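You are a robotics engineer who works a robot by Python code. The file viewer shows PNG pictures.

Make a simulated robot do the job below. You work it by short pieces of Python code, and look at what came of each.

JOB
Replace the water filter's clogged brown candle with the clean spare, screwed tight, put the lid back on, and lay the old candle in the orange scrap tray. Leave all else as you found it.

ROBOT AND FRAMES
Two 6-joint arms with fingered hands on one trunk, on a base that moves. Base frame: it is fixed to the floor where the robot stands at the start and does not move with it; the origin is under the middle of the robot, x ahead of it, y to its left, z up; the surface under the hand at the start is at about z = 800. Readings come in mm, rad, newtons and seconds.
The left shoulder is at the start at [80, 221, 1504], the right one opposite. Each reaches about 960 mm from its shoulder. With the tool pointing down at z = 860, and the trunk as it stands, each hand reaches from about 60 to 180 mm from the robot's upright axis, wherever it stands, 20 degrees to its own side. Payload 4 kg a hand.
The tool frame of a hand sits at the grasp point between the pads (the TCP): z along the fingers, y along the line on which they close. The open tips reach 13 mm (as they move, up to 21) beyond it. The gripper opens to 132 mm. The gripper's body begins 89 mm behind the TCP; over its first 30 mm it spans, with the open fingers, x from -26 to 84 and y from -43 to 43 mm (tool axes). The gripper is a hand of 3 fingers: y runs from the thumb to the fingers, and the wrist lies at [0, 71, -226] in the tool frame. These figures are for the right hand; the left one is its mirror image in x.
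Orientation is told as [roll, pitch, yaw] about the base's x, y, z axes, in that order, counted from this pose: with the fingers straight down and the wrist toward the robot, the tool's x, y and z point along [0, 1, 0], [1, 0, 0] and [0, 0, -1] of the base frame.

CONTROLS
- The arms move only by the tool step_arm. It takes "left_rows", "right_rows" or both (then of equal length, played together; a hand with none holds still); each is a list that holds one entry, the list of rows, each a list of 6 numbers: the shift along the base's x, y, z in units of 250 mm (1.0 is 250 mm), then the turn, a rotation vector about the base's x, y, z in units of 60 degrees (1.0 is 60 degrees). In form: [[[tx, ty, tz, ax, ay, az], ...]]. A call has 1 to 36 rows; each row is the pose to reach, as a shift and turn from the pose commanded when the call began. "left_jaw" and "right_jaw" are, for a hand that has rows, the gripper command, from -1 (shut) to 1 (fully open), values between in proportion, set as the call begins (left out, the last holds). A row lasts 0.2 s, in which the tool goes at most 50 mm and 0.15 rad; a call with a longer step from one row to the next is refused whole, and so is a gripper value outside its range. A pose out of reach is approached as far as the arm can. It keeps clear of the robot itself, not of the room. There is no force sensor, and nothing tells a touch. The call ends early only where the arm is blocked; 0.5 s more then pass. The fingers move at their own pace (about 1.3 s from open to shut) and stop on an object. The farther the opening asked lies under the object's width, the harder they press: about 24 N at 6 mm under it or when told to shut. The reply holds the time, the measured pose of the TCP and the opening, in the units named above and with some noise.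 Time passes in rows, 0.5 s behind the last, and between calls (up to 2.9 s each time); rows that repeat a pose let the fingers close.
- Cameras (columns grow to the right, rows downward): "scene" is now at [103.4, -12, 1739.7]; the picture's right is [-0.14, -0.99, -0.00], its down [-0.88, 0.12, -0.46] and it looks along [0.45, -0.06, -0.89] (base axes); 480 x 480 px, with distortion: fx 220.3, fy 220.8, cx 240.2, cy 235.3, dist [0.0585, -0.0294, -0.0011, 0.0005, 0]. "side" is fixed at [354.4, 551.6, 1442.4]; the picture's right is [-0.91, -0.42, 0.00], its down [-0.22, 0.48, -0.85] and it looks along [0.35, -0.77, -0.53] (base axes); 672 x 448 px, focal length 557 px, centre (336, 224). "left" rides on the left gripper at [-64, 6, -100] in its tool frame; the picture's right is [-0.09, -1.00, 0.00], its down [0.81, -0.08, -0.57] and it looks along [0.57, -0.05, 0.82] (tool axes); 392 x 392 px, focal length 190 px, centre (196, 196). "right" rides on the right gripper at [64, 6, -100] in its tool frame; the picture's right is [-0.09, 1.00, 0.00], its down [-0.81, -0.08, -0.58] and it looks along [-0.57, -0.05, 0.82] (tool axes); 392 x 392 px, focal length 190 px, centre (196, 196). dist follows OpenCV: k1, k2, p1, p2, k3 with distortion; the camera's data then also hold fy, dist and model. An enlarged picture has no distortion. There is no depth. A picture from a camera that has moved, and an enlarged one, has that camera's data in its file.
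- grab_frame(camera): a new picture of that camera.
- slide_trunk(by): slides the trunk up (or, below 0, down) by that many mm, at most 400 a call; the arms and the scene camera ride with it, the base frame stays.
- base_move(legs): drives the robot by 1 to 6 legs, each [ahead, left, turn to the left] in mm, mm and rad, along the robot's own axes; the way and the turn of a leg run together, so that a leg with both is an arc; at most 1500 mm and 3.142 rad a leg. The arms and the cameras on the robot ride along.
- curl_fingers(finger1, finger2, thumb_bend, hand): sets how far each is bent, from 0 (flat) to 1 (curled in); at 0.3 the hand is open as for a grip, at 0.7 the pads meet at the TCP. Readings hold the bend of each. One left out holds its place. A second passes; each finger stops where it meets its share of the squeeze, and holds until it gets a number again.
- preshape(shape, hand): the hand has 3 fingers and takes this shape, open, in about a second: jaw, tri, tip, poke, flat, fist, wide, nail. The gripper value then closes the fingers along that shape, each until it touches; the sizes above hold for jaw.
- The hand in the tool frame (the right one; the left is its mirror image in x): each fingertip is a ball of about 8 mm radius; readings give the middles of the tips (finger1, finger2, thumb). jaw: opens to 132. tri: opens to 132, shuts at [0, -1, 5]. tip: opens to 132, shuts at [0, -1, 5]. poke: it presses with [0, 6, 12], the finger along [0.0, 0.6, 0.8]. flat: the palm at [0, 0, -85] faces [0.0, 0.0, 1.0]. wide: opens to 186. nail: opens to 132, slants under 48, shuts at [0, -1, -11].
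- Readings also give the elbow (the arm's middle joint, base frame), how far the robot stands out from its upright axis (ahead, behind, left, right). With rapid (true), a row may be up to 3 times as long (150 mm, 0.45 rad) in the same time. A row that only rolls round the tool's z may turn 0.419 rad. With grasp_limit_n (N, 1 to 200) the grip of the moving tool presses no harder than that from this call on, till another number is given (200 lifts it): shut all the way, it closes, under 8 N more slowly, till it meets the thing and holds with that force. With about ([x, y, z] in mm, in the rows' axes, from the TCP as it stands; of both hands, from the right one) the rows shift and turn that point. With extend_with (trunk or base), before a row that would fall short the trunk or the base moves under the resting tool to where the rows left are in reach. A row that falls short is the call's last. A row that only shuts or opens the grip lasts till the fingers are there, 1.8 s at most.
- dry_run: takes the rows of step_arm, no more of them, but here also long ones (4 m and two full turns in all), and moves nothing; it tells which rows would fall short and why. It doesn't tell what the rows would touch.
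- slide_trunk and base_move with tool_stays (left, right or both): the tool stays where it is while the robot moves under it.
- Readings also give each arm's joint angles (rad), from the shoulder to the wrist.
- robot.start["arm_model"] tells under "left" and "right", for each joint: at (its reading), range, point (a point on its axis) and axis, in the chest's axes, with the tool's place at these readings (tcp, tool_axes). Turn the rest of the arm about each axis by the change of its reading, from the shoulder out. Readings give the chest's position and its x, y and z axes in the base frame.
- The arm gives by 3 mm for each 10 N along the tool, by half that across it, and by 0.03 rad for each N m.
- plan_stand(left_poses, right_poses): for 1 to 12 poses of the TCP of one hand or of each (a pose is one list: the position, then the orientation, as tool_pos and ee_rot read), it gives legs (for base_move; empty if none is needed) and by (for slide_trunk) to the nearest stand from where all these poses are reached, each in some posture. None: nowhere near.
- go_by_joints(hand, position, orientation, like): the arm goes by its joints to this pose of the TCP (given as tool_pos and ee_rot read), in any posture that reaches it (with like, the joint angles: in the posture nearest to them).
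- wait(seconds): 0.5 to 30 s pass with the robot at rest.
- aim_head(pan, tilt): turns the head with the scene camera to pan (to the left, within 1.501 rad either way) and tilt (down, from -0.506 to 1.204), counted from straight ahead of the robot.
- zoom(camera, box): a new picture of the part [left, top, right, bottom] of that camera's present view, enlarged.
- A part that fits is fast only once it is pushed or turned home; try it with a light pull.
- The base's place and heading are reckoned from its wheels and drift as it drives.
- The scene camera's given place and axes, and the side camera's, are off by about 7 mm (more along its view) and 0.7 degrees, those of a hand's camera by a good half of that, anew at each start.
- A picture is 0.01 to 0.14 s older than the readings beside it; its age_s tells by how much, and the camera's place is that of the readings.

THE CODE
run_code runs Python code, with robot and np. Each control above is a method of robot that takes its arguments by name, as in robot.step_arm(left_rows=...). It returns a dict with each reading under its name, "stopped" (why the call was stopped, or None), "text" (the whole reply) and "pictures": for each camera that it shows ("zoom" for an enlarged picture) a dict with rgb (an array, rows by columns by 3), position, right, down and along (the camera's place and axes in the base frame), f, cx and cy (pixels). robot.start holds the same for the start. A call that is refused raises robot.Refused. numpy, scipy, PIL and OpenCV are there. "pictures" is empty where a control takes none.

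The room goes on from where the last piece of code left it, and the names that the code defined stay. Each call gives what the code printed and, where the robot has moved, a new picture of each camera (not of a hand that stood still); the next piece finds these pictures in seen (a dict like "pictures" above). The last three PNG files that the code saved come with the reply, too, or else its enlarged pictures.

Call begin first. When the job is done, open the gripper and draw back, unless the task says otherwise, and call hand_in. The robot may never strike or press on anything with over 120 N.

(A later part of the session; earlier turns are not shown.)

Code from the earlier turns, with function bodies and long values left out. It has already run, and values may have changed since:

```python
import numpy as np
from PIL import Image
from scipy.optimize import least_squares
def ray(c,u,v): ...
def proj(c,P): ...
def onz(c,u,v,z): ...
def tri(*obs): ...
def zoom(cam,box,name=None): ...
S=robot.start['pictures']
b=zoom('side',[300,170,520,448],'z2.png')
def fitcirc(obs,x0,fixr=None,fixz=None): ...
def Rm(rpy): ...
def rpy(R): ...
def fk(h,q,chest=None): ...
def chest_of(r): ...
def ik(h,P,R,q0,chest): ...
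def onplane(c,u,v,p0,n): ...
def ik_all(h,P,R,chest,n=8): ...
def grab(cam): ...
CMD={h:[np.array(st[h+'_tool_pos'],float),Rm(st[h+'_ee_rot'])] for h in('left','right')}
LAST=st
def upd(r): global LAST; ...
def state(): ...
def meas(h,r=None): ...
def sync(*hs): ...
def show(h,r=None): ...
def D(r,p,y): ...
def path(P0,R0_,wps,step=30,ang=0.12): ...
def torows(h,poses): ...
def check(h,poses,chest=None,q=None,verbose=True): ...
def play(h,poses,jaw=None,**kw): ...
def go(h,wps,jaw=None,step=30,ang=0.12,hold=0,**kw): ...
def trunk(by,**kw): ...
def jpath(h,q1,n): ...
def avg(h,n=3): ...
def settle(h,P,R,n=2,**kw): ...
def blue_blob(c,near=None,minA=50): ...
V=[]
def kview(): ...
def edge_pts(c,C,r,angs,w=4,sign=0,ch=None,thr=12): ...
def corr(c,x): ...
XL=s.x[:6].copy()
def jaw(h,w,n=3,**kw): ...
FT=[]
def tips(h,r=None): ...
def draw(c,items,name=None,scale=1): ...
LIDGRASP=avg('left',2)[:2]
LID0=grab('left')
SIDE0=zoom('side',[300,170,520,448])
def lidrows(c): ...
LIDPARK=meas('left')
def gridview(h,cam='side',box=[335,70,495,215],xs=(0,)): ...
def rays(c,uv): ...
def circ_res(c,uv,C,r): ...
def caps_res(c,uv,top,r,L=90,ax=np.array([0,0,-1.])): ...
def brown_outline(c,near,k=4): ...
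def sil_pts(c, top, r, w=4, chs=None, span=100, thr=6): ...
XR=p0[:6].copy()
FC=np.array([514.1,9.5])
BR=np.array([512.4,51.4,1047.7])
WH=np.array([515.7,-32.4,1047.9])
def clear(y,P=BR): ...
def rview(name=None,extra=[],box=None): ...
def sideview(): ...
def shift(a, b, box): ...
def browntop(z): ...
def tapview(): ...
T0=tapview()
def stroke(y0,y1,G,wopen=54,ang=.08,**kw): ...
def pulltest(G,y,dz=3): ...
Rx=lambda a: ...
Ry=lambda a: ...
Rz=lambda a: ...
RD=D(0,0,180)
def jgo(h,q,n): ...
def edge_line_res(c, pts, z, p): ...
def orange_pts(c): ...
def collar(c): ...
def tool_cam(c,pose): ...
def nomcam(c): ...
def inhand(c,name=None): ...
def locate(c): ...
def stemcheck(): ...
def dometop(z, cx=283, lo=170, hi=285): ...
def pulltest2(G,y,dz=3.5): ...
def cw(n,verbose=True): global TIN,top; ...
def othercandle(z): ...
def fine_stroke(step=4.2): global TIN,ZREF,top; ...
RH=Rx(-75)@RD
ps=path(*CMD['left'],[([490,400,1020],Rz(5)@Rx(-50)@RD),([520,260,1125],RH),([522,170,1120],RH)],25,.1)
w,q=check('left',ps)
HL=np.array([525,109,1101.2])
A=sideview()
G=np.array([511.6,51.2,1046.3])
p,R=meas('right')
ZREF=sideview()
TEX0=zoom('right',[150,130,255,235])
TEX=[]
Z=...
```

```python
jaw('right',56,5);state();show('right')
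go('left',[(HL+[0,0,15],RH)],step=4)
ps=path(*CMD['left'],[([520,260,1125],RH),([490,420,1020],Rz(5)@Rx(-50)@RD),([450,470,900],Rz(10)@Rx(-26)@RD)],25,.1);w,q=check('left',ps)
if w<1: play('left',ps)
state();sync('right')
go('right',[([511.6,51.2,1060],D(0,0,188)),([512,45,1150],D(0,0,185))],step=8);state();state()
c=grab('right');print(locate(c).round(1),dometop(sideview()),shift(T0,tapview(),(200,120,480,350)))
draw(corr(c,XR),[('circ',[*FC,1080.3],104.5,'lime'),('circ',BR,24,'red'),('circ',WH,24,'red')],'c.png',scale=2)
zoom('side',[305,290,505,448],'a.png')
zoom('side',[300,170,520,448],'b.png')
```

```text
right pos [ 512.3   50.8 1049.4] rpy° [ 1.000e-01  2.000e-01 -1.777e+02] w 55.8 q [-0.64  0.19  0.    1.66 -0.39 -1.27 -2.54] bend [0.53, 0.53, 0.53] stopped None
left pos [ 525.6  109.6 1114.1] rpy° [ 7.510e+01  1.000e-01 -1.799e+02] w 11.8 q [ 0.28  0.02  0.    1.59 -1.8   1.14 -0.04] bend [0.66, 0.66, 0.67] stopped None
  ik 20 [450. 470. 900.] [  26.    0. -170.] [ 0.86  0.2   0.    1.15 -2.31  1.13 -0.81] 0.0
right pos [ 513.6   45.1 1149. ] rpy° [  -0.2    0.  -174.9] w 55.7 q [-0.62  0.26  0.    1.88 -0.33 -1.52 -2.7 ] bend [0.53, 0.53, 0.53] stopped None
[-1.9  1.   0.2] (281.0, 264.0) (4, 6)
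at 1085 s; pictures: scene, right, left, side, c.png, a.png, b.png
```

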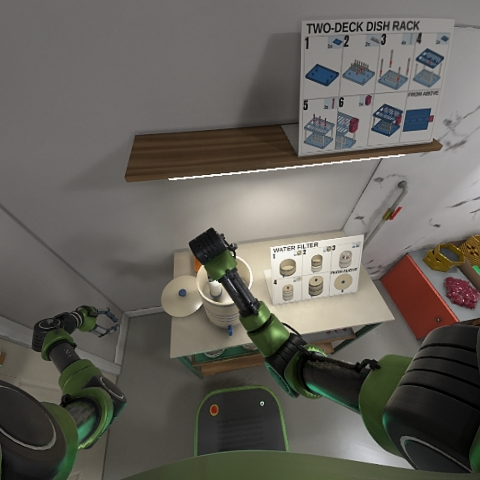

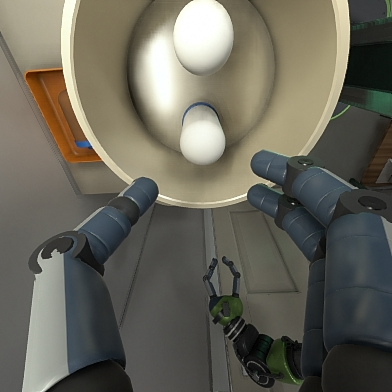

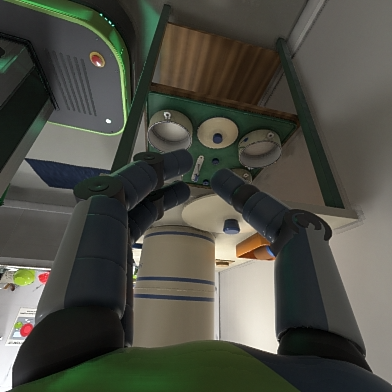

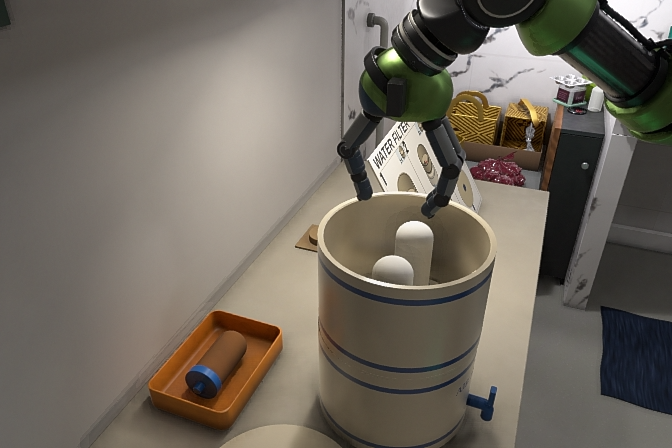

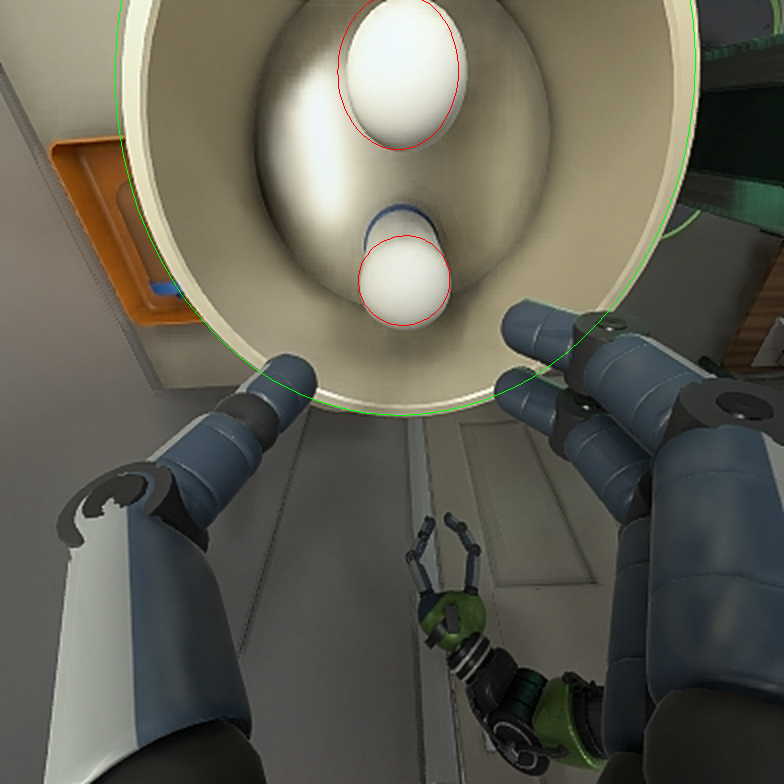

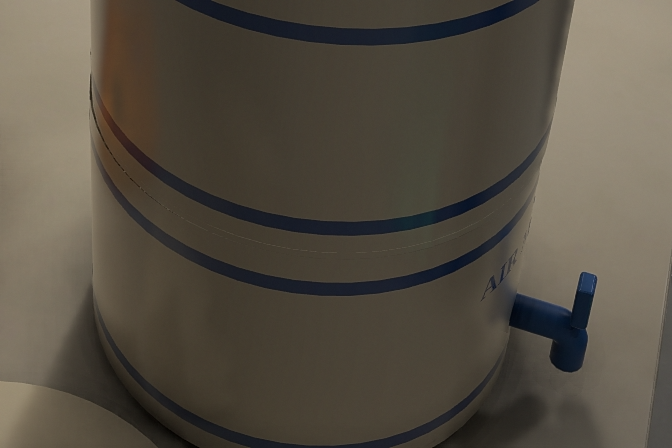

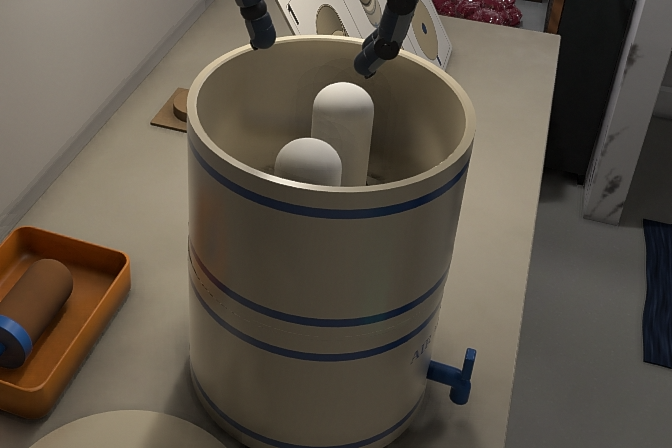

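```python
c=corr(grab('left'),XL);uv=proj(c,[513,10,940])[0];print(uv)
zoom('left',[uv[0]-55,uv[1]-55,uv[0]+55,uv[1]+55]);z=zoom('left',[uv[0]-50,uv[1]-50,uv[0]+50,uv[1]+50]);Image.fromarray(z['rgb']).resize((900,900),Image.LANCZOS).save('a.png')
VV=[grab('right')]
for P_,y in [([490,10,1180],150),([530,20,1175],190),([520,0,1170],130)]:
    ps=path(*CMD['right'],[(P_,D(0,0,y))]);w,_=check('right',ps,verbose=False)
    if w<1: play('right',ps);state();state();VV.append(grab('right'))
CV=[corr(c,XR) for c in VV];p1=np.r_[512.3,10.3,1080.3,0,0,BR,WH-[3,0,0]]
def tcirc(c,uv,C,n,r):
    o,d=rays(c,uv);q=o+d*(((C-o)@n)/(d@n))[:,None];return np.linalg.norm(q-C,axis=1)-r
for w in (4,2.5):
    OB=[(c,edge_pts(c,p1[:3],104.5,range(0,360,4),w=w,sign=-1),sil_pts(c,p1[5:8],24,w=w,span=88),sil_pts(c,p1[8:11],24,w=w,span=88)) for c in CV]
    def res(p):
        n=np.array([p[3],p[4],1]);out=[p[11:].reshape(-1,6)[:,:3].ravel()/.4*.3,p[11:].reshape(-1,6)[:,3:].ravel()/.002*.3]
        for k,(c,a,b,wv) in enumerate(OB):
            cc=corr(c,p[11+6*k:17+6*k]);out+=[tcirc(cc,a,p[:3],n,104.5)*.5,caps_res(cc,b,p[5:8],24,L=30)*.6,caps_res(cc,wv,p[8:11],24,L=30)*.6]
        return np.concatenate(out)
    s=least_squares(res,np.r_[p1,np.zeros(6*len(OB))],loss='soft_l1',f_scale=.2,x_scale=[1,1,1,.01,.01]+[1]*6+[1,1,1,.003,.003,.003]*len(OB),max_nfev=40);p1=s.x[:11]
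print('rim',p1[:3].round(1),'tilt°',np.degrees(p1[3:5]).round(2),'new',p1[5:8].round(1),'other',p1[8:11].round(1))
```

```text
[172.27482607 289.64299688]
rim [ 511.5   10.3 1080.5] tilt° [-0.21  0.04] new [ 511.4   51.5 1047.5] other [ 512.   -31.6 1047.3]
at 1094 s; pictures: scene, right, side, a.png
```

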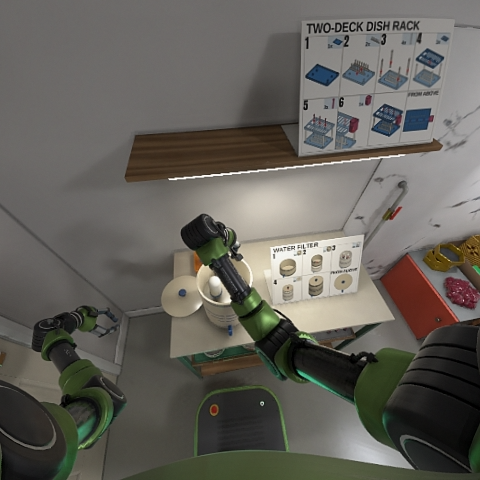

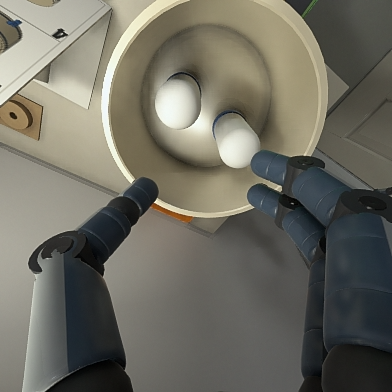

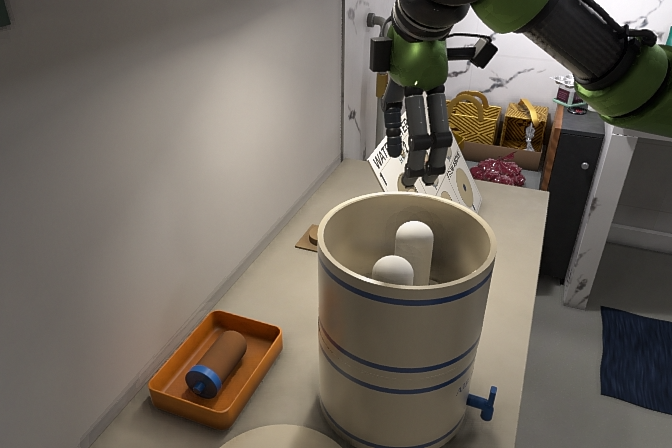

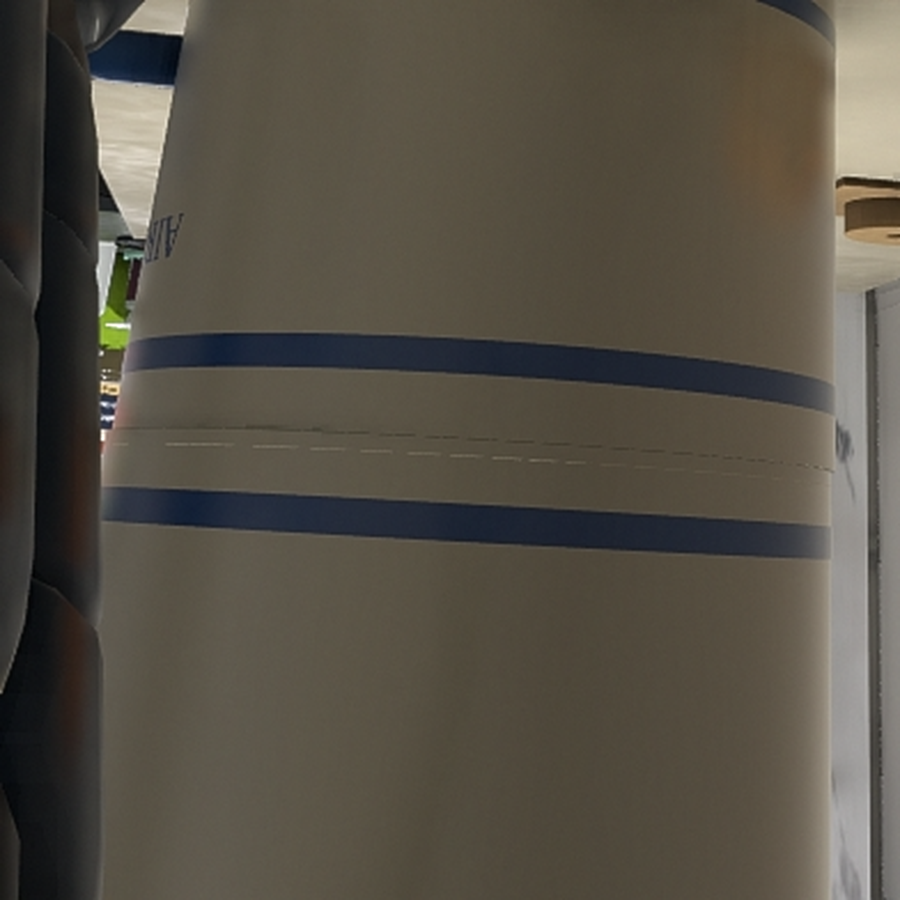

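```python
state();sync()
ps=path(*CMD['right'],[([480,-150,1190],D(0,0,135)),([440,-330,1180],D(0,0,140))]);w,_=check('right',ps)
if w<1: play('right',ps);show('right')
KP=LIDPARK[0]+LIDPARK[1]@[0,-2.5,0];print(KP)
RK=D(0,0,130)
ps=path(*CMD['left'],[([520,380,950],Rz(-20)@Rx(-15)@RD),([585,240,930],RK),([586,222,890],RK)],25,.1);w,q=check('left',ps)
w2,_=check('left',path(*ps[-1],[([586,222,831],RK)]),q=q)
if w<1 and w2<1:
    play('left',ps);jaw('left',66,5);state();state();show('left')
    c=corr(grab('left'),XL);K=np.array([KP[0],KP[1],838.])
    a=edge_pts(c,[KP[0],KP[1],808],104.3,range(0,360,5),w=7,thr=4)
    s=least_squares(lambda p:circ_res(c,a,p,104.3),[KP[0],KP[1],808],loss='cauchy',f_scale=.4);print('lid rim',s.x.round(1),len(a),np.median(np.abs(s.fun)).round(2));LP=s.x
    draw(c,[('circ',LP,104.3,'lime'),('circ',LP+[0,0,30],14,'red')],'a.png',scale=2)
```

```text
ik 12 [ 440. -330. 1180.] [  0.   0. 140.] [ 0.22  0.    0.    2.32 -0.3  -1.68 -2.79] 0.0
right pos [ 440.  -332.9 1181.7] rpy° [-1.0e-01 -1.0e-01  1.4e+02] w 55.7 q [ 0.22 -0.    0.    2.33 -0.3  -1.68 -2.8 ] bend [0.53, 0.53, 0.53] stopped None
[588.1709124  220.13547088 831.51749986]
  ik 14 [586. 222. 890.] [  0.   0. 130.] [ 0.11  0.28  0.    1.08 -2.47  1.04 -1.24] 0.0
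  ik 1 [586. 222. 831.] [  0.   0. 130.] [ 0.11  0.39  0.    0.72 -2.35  0.85 -1.44] 0.0
left pos [587.1 223.2 890.5] rpy° [-1.000e-01 -1.000e-01  1.302e+02] w 65.4 q [ 0.12  0.26  0.    1.11 -2.48  1.05 -1.24] bend [0.5, 0.5, 0.51] stopped None
lid rim [583.3 220.5 806.1] 48 0.1
at 1105 s; pictures: scene, right, left, side, a.png
```

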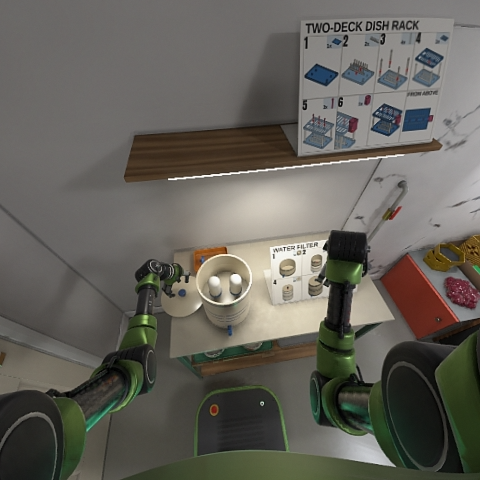

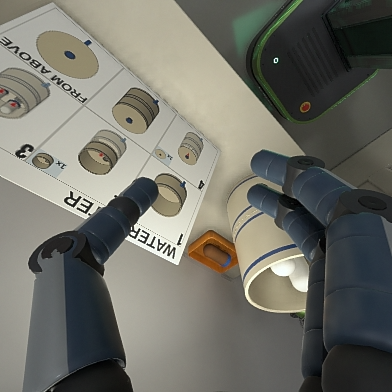

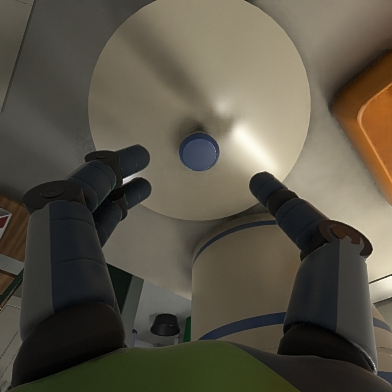

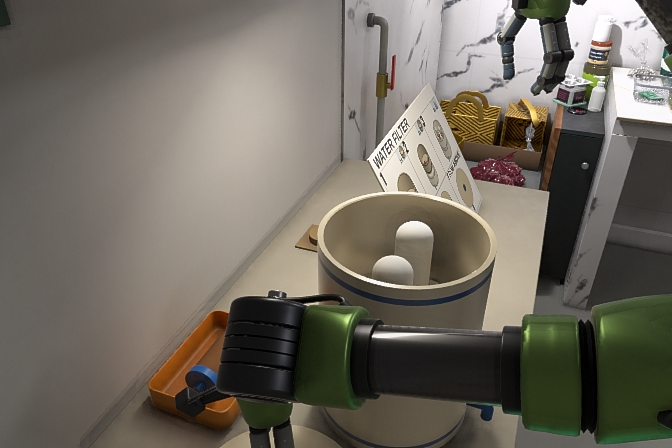

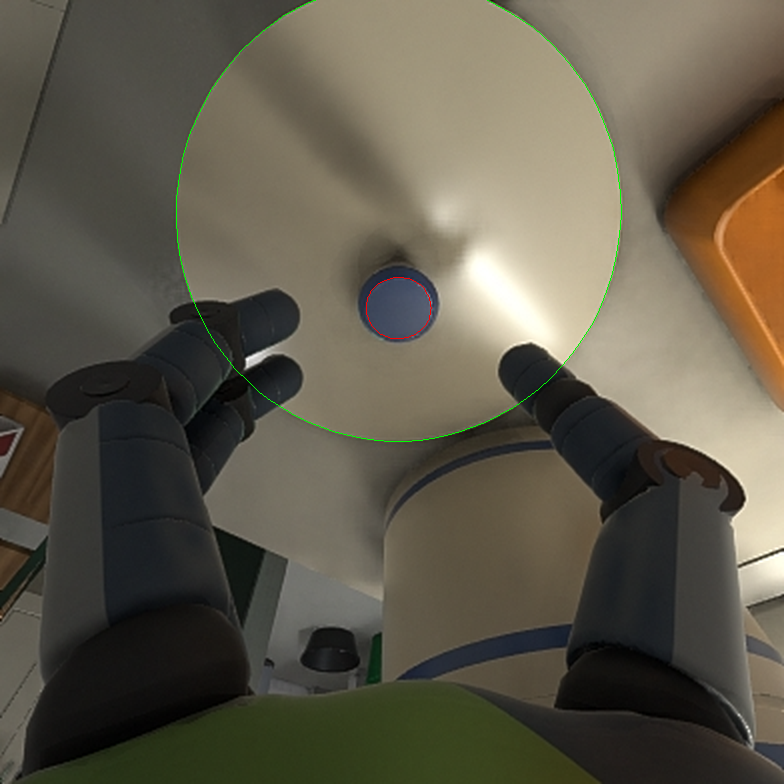

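```python
sync('left');GK=np.array([582.8,221.1,831.3])
go('left',[(GK+[0,0,15],RK)],step=10);settle('left',GK,RK,n=3)
jaw('left',42,3);r=jaw('left',0,6);show('left');print(r['left_fingertips']);c0=grab('left');GKm=avg('left',2)[:2]
go('left',[(CMD['left'][0]+[0,3,20],None)],step=4);c1=grab('left')
RP=D(0,0,115)
ps=path(*CMD['left'],[([585,240,930],RK),([575,248,1150],RK),([540,130,1160],D(0,0,120)),([512,11,1150],RP)],15,.06);w,q=check('left',ps)
if w<1:
    play('left',ps);state();state();show('left');c2=grab('left')
    Image.fromarray(np.hstack([c0['rgb'],c1['rgb'],c2['rgb']])).save('a.png');print(lidrows(c0),lidrows(c1),lidrows(c2))
```

```text
left pos [582.4 220.9 846.9] rpy° [-1.000e-01 -1.000e-01  1.302e+02] w 65.6 q [ 0.12  0.31  0.    0.9  -2.4   0.92 -1.36] bend [0.5, 0.5, 0.51] stopped None
left pos [582.2 221.5 832.3] rpy° [-3.000e-01  1.000e-01  1.298e+02] w 65.7 q [ 0.12  0.35  0.    0.79 -2.36  0.87 -1.44] bend [0.5, 0.5, 0.51] stopped None
left pos [582.  221.7 832. ] rpy° [ -0.3  -0.2 129.8] w 26.0 q [ 0.12  0.34  0.    0.8  -2.37  0.88 -1.43] bend [0.65, 0.65, 0.6] stopped None
[[-11.6, 17.0, 5.0], [12.4, 15.5, 4.8], [0.5, -24.5, 3.0]]
left pos [584.1 223.8 852.3] rpy° [-3.000e-01 -1.000e-01  1.298e+02] w 24.9 q [ 0.12  0.3   0.    0.93 -2.41  0.95 -1.36] bend [0.65, 0.65, 0.6] stopped None
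  ik 38 [ 512.   11. 1150.] [  0.   0. 115.] [-0.35  0.23  0.    1.92 -2.67  1.61 -0.63] 0.0
left pos [ 511.4   11.6 1151.8] rpy° [-1.000e-01 -3.000e-01  1.149e+02] w 24.9 q [-0.35  0.22  0.    1.94 -2.67  1.63 -0.63] bend [0.66, 0.66, 0.6] stopped None
(255.9, 44.2, 363.8) (255.0, 46.1, 366.1) (255.8, 45.0, 365.0)
at 1129 s; pictures: scene, left, side, a.png
```

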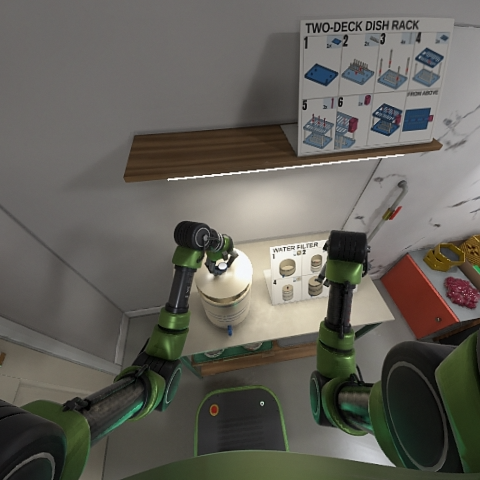

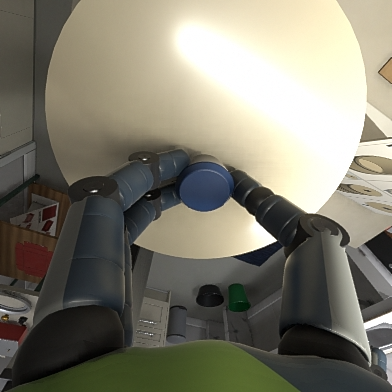

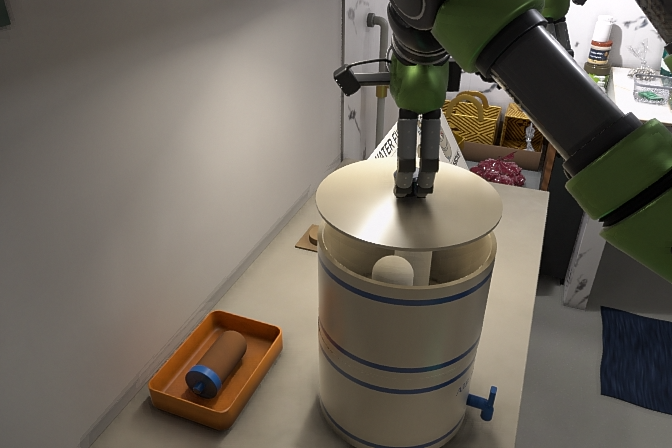

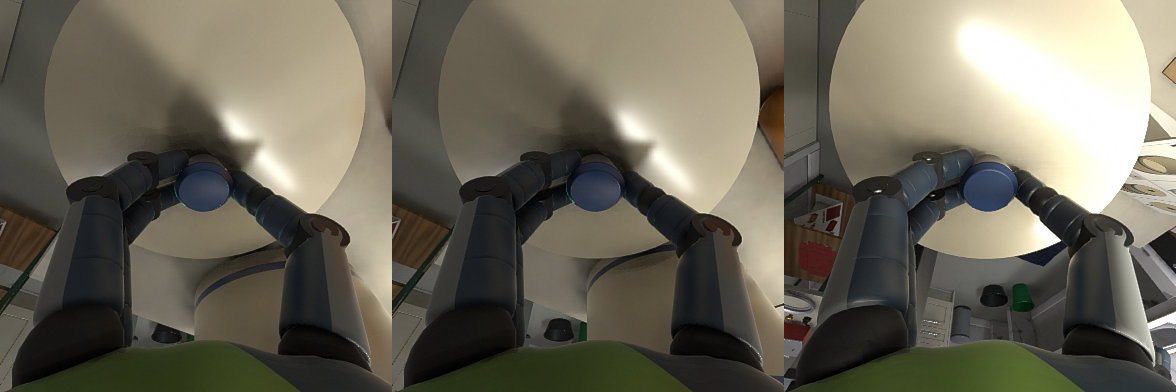

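```python
def ltool(c,pose):
    p,R=pose;cc=corr(c,XL);F=np.diag([1,-1,-1.])@R.T;d=dict(cc);d['position']=F@(cc['position']-p)
    for k in('right','down','along'): d[k]=F@cc[k]
    return d
cs=[ltool(c,m) for c,m,_ in FT];NOML=dict(position=np.mean([c['position'] for c in cs],0),**{k:np.mean([c[k] for c in cs],0) for k in('right','down','along')})
def lid_inhand(c):
    d=dict(NOML);d.update({k:c[k] for k in('rgb','f','cx','cy')});p=np.array([0,1.,-23.5,0,0])
    for w in (7,3):
        a=edge_pts(d,p[:3],104.3,list(range(0,360,3)),w=w,sign=0,thr=5)
        s=least_squares(lambda x:np.r_[tcirc(d,a,x[:3],np.array([x[3],x[4],1]),104.3),x[3:]*30],p,loss='cauchy',f_scale=.3,x_scale=[1,1,1,.01,.01]);p=s.x
    return p[:3]*[1,-1,-1],np.degrees(p[3:]).round(1)
a0,t0=lid_inhand(LID0);a2,t2=lid_inhand(c2);print(a0.round(1),t0,a2.round(1),t2,'orig centre',(LIDGRASP[0]+LIDGRASP[1]@a0).round(1))
CEN=np.array([511.8,10.3,(LIDGRASP[0]+LIDGRASP[1]@a0)[2]]);TG=CEN-RP@a2;print(TG.round(1))
sync('left');go('left',[(TG+[0,0,16],RP)],step=8);settle('left',TG+[0,0,12],RP,n=3)
zoom('side',[300,160,520,320],'a.png')
c=grab('scene');uv=proj(c,[512,10,1070])[0];zoom('scene',[uv[0]-36,uv[1]-36,uv[0]+36,uv[1]+36],'b.png')
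```

```text
[ 4.3 -0.4 25.7] [ 0.4 -0.1] [ 2.2 -1.6 24.2] [ 0.2 -0.7] orig centre [ 510.6    8.4 1080.1]
[ 513.1   12.7 1104.4]
left pos [ 513.5   13.  1119. ] rpy° [ -0.2   0.2 114.8] w 24.9 q [-0.34  0.18  0.    1.89 -2.66  1.54 -0.68] bend [0.66, 0.66, 0.6] stopped None
left pos [ 514.3   13.9 1116.2] rpy° [1.000e-01 0.000e+00 1.149e+02] w 25.3 q [-0.34  0.19  0.    1.88 -2.67  1.54 -0.68] bend [0.66, 0.66, 0.6] stopped None
at 1135 s; pictures: scene, left, side, a.png, b.png
```

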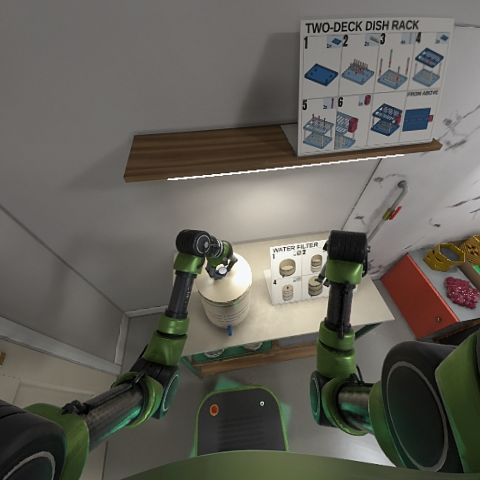

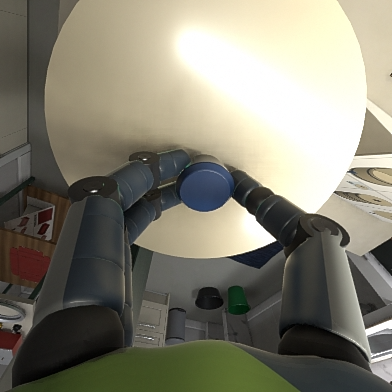

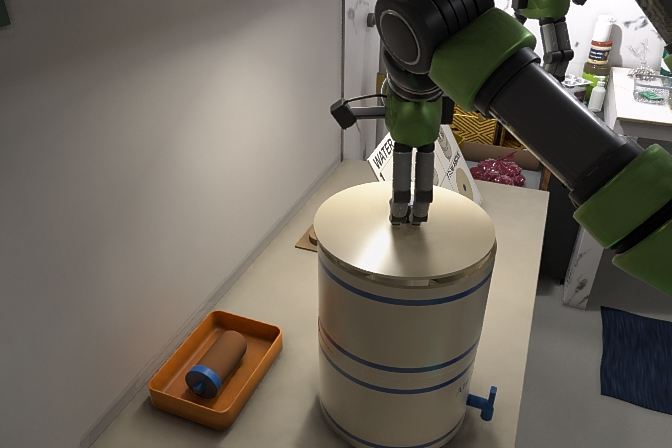

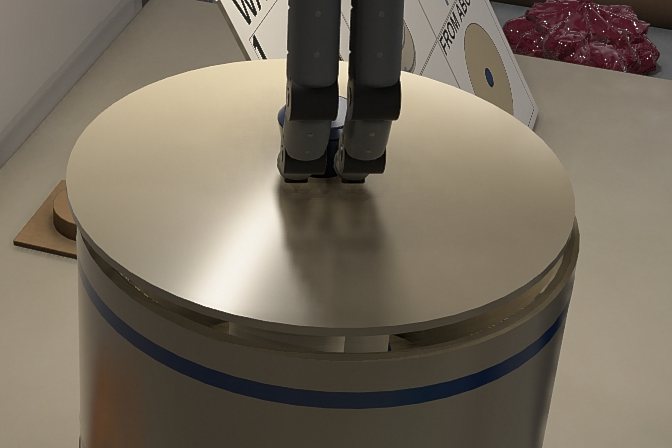

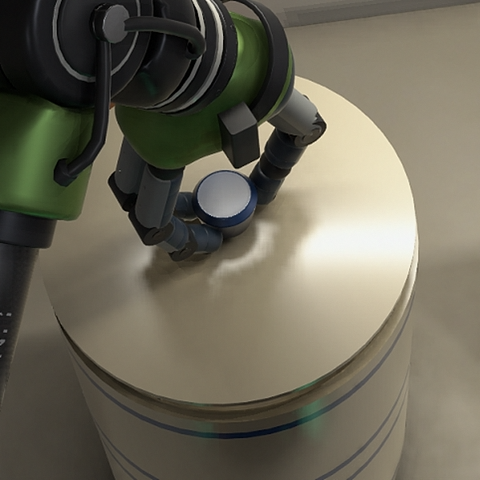

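```python
TG2=np.array([510.5,12.0,1104.4])
settle('left',TG2+[0,0,9],RP,n=3)
zoom('side',[300,160,520,320],'a.png')
zoom('scene',[uv[0]-36,uv[1]-36,uv[0]+36,uv[1]+36],'b.png')
```

```text
left pos [ 510.5   12.5 1115.7] rpy° [  0.   0. 115.] w 25.3 q [-0.35  0.18  0.    1.89 -2.67  1.54 -0.68] bend [0.66, 0.66, 0.6] stopped None
at 1139 s; pictures: scene, left, side, a.png, b.png
```

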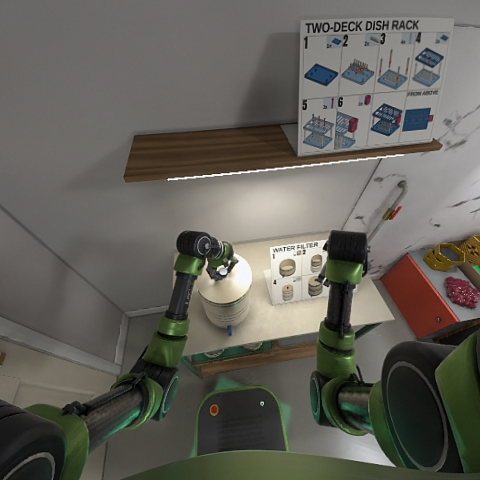

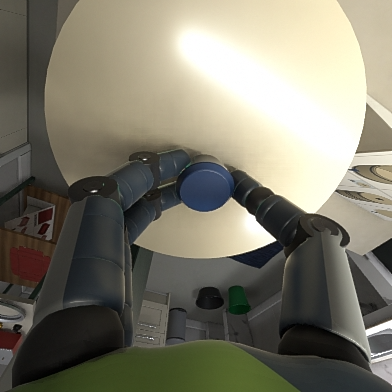

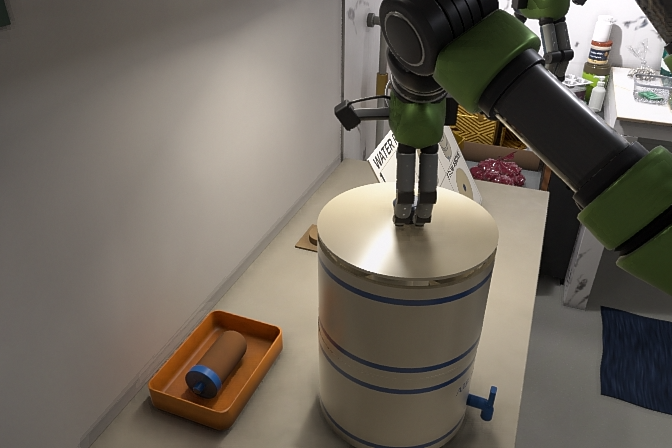

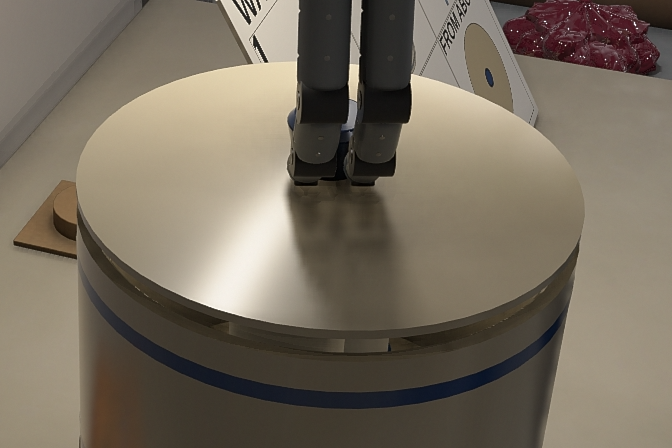

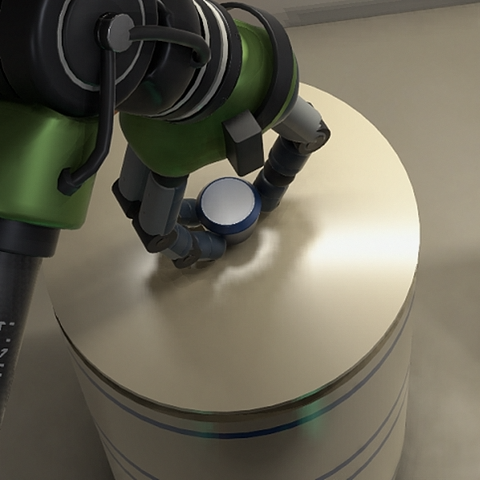

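```python
base=CMD['left'][0].copy();base[:2]=[510.6,11.6]
for z in (1111,1108,1106,1104,1102,1100.5):
    play('left',path(*CMD['left'],[(np.r_[base[:2],z],RP)],2));state();print(z,LAST['left_tool_pos'],LAST['left_width'],lidrows(grab('left')))
    if LAST['left_tool_pos'][2]-z>3.5: break
zoom('side',[300,160,520,320],'a.png')
zoom('scene',[uv[0]-36,uv[1]-36,uv[0]+36,uv[1]+36],'b.png')
```

```text
1111 [509.9, 10.1, 1113.1] 25.3 (255.3, 44.1, 364.9)
1108 [509.5, 10.6, 1109.4] 25.3 (255.7, 44.1, 364.9)
1106 [510.8, 10.1, 1108.3] 25.3 (255.7, 44.1, 364.9)
1104 [511.2, 11.0, 1106.5] 25.3 (255.7, 44.1, 364.9)
1102 [509.4, 10.8, 1105.5] 25.3 (255.3, 43.8, 364.9)
1100.5 [509.3, 10.9, 1105.4] 25.2 (255.8, 43.7, 365.0)
at 1146 s; pictures: scene, left, side, a.png, b.png
```

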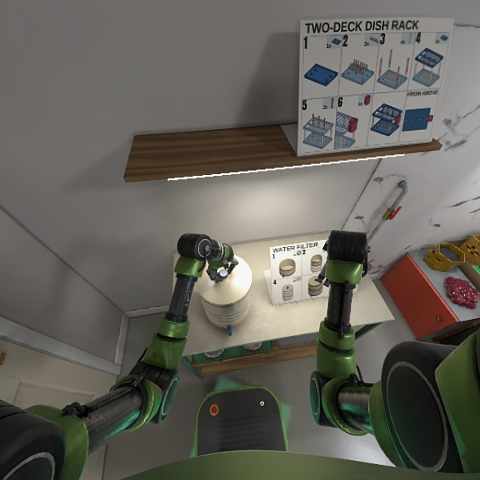

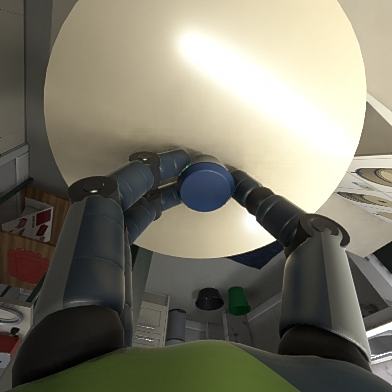

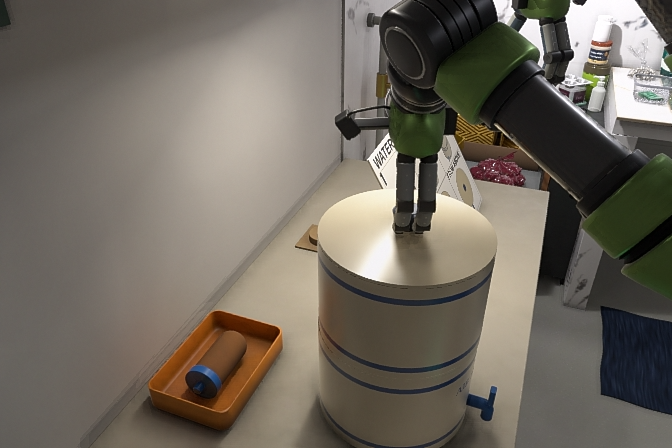

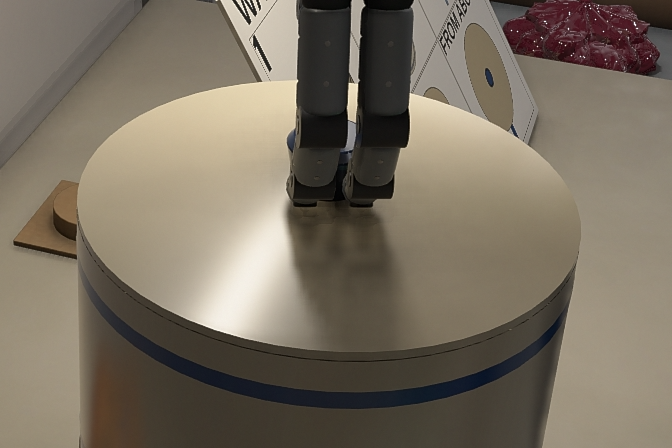

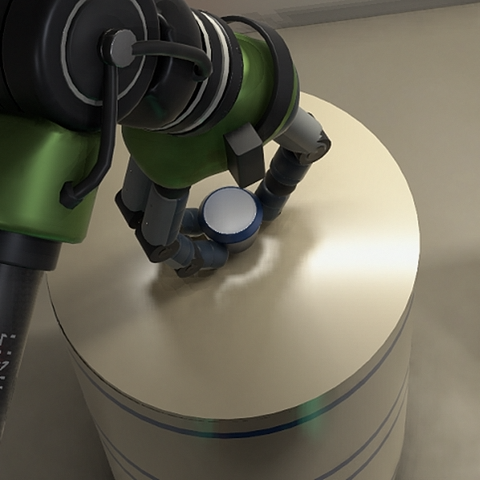

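```python
play('left',path(*CMD['left'],[([510.6,11.6,1104],RP),([511.6,12.8,1104],RP),([511.6,12.8,1102],RP)],1.2));state();show('left')
play('left',path(*CMD['left'],[([511.4,12.4,1104],RP)],2))
jaw('left',36,3);jaw('left',70,4)
go('left',[([511,12,1175],RP)],step=10);state();state();c=corr(grab('left'),XL)
a=edge_pts(c,[511.8,10.3,1082],104.3,range(0,360,4),w=5,sign=-1)
s=least_squares(lambda p:tcirc(c,a,p[:3],np.array([0,0,1.]),104.3),[511.8,10.3,1082],loss='cauchy',f_scale=.3);print('lid now',s.x.round(1))
cc=corr(V[0][0],XL);a=edge_pts(cc,[513.7,9.8,1082],104.3,range(0,360,4),w=5,sign=-1)
s=least_squares(lambda p:tcirc(cc,a,p[:3],np.array([0,0,1.]),104.3),[511.8,10.3,1082],loss='cauchy',f_scale=.3);print('lid at start',s.x.round(1))
ps=path(*CMD['left'],[([520,200,1175],D(0,0,125)),([490,400,1080],Rz(-25)@Rx(-15)@RD),([450,470,930],Rz(0)@Rx(-26)@RD)],25,.1);w,q=check('left',ps)
if w<1: play('left',ps,jaw=1);show('left')
jaw('right',132,5);state()
z=zoom('side',[300,170,520,448]);Image.fromarray(np.hstack([b['rgb'] if isinstance(b,dict) else SIDE0['rgb'],z['rgb']])).save('a.png')
zoom('side',[305,180,505,320],'b.png')
```

```text
left pos [ 512.3   13.4 1103.9] rpy° [1.000e-01 1.000e-01 1.148e+02] w 25.1 q [-0.34  0.17  0.    1.87 -2.66  1.51 -0.69] bend [0.66, 0.66, 0.6] stopped None
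left pos [ 509.7   11.8 1175.8] rpy° [-1.000e-01 -1.000e-01  1.147e+02] w 69.8 q [-0.35  0.26  0.    1.98 -2.66  1.68 -0.6 ] bend [0.49, 0.49, 0.48] stopped None
lid now [ 511.9   11.3 1082. ]
lid at start [ 513.6    9.6 1081.8]
  ik 23 [450. 470. 930.] [ 26.   0. 180.] [ 0.86  0.24  0.    1.18 -2.32  1.3  -0.87] 0.0
left pos [448.8 471.3 931.5] rpy° [ 2.590e+01 -1.000e-01 -1.799e+02] w 132.0 q [ 0.87  0.23  0.    1.21 -2.33  1.32 -0.86] bend [0.3, 0.3, 0.26] stopped None
at 1163 s; pictures: scene, right, left, side, a.png, b.png
```

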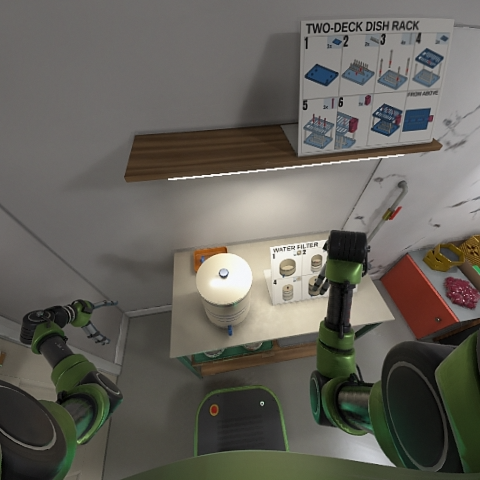

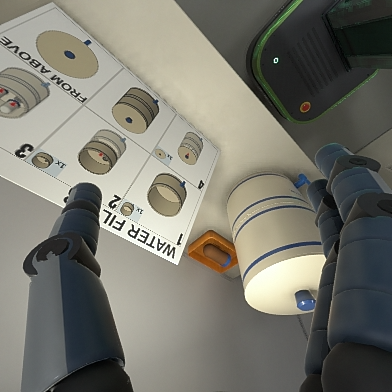

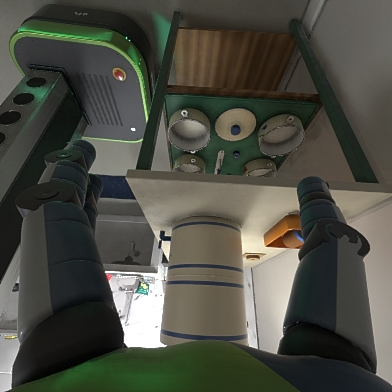

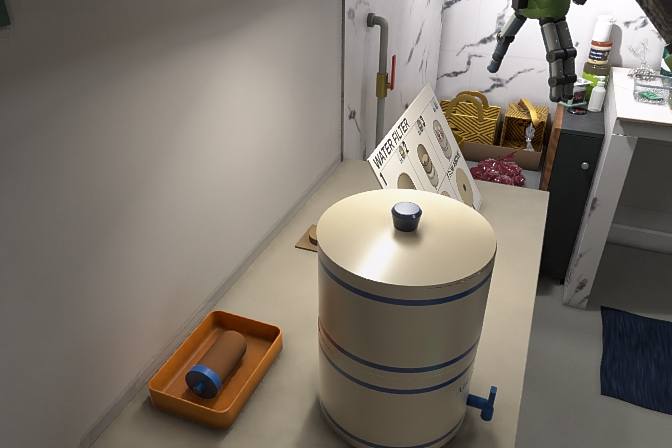

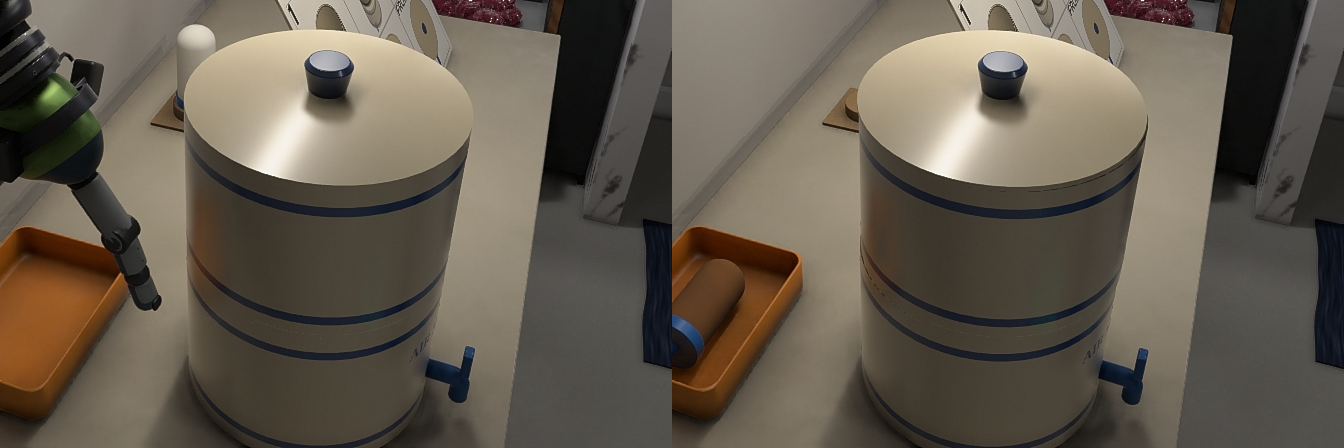

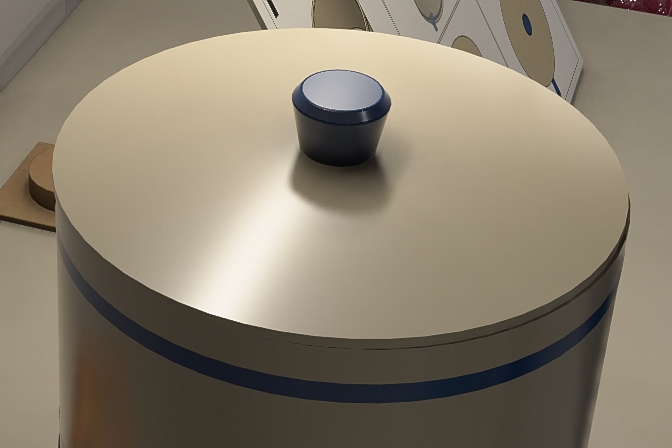

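```python
upd(robot.wait(seconds=3));show('left');show('right')
z=zoom('left',[150,270,270,370]);Image.fromarray(z['rgb'][::-1,::-1]).resize((900,900),Image.LANCZOS).save('a.png')
zoom('side',[130,295,310,440],'b.png')
n=grab('side')
for nm,bx in dict(card=(372,135,420,185),holder=(293,235,312,252),tray=(150,395,235,430)).items(): print(nm,shift(S['side'],n,bx))
```

```text
left pos [448.7 471.1 931.5] rpy° [  25.7   -0.2 -179.9] w 132.0 q [ 0.87  0.23  0.    1.21 -2.33  1.32 -0.86] bend [0.3, 0.3, 0.26] stopped None
right pos [ 439.8 -332.5 1181. ] rpy° [ 0.0e+00 -1.0e-01  1.4e+02] w 131.6 q [ 0.22 -0.    0.    2.33 -0.3  -1.68 -2.8 ] bend [0.3, 0.3, 0.3] stopped None
card (0, 0)
holder (0, 0)
tray (5, 2)
at 1166 s; pictures: scene, side, a.png, b.png
```

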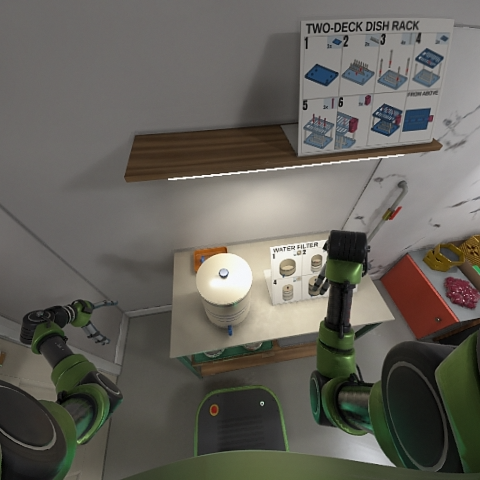

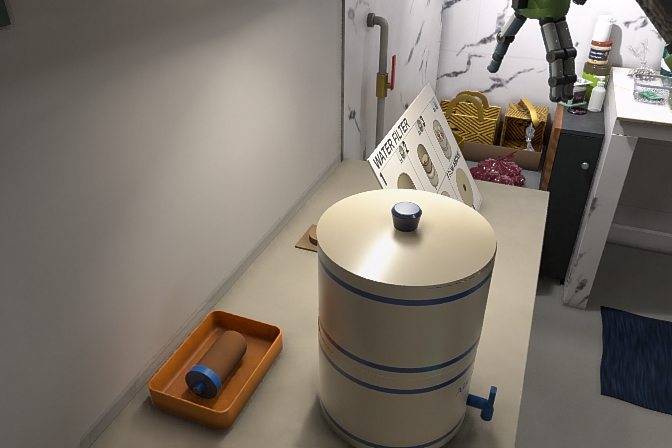

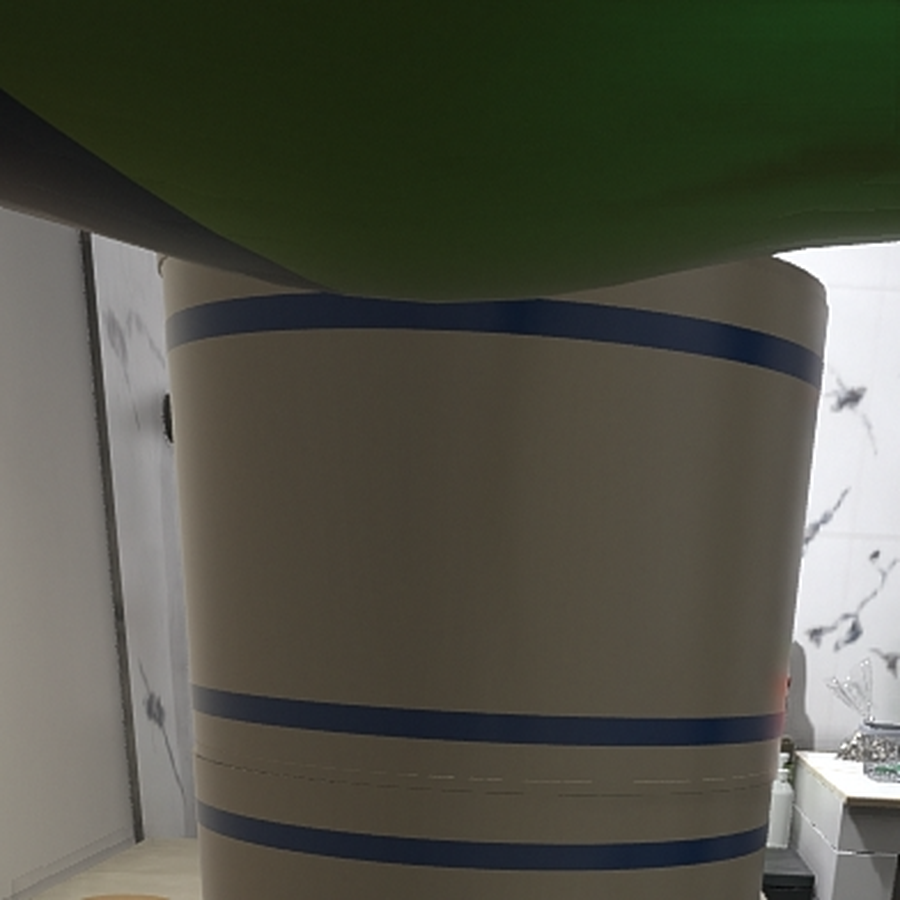

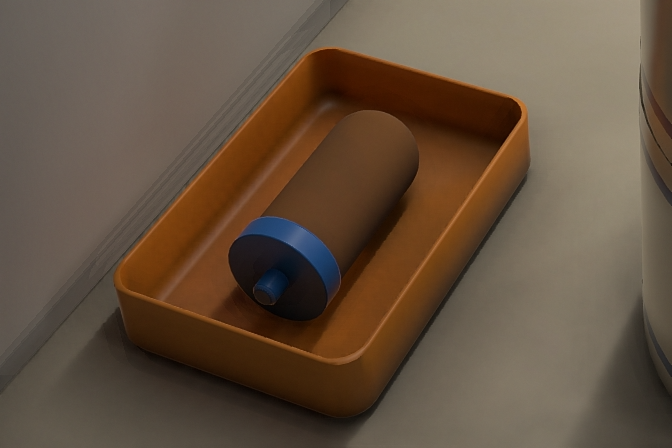

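```python
for nm,bx in dict(near=(212,415,240,433),left=(143,376,162,402),far=(206,305,236,322)).items(): print(nm,shift(S['side'],n,bx))
```

```text
near (0, 0)
left (0, 0)
far (0, 0)
at 1166 s; pictures: none, as the robot has not moved
```

Request:
hand_in()

```text
Handed in.
```

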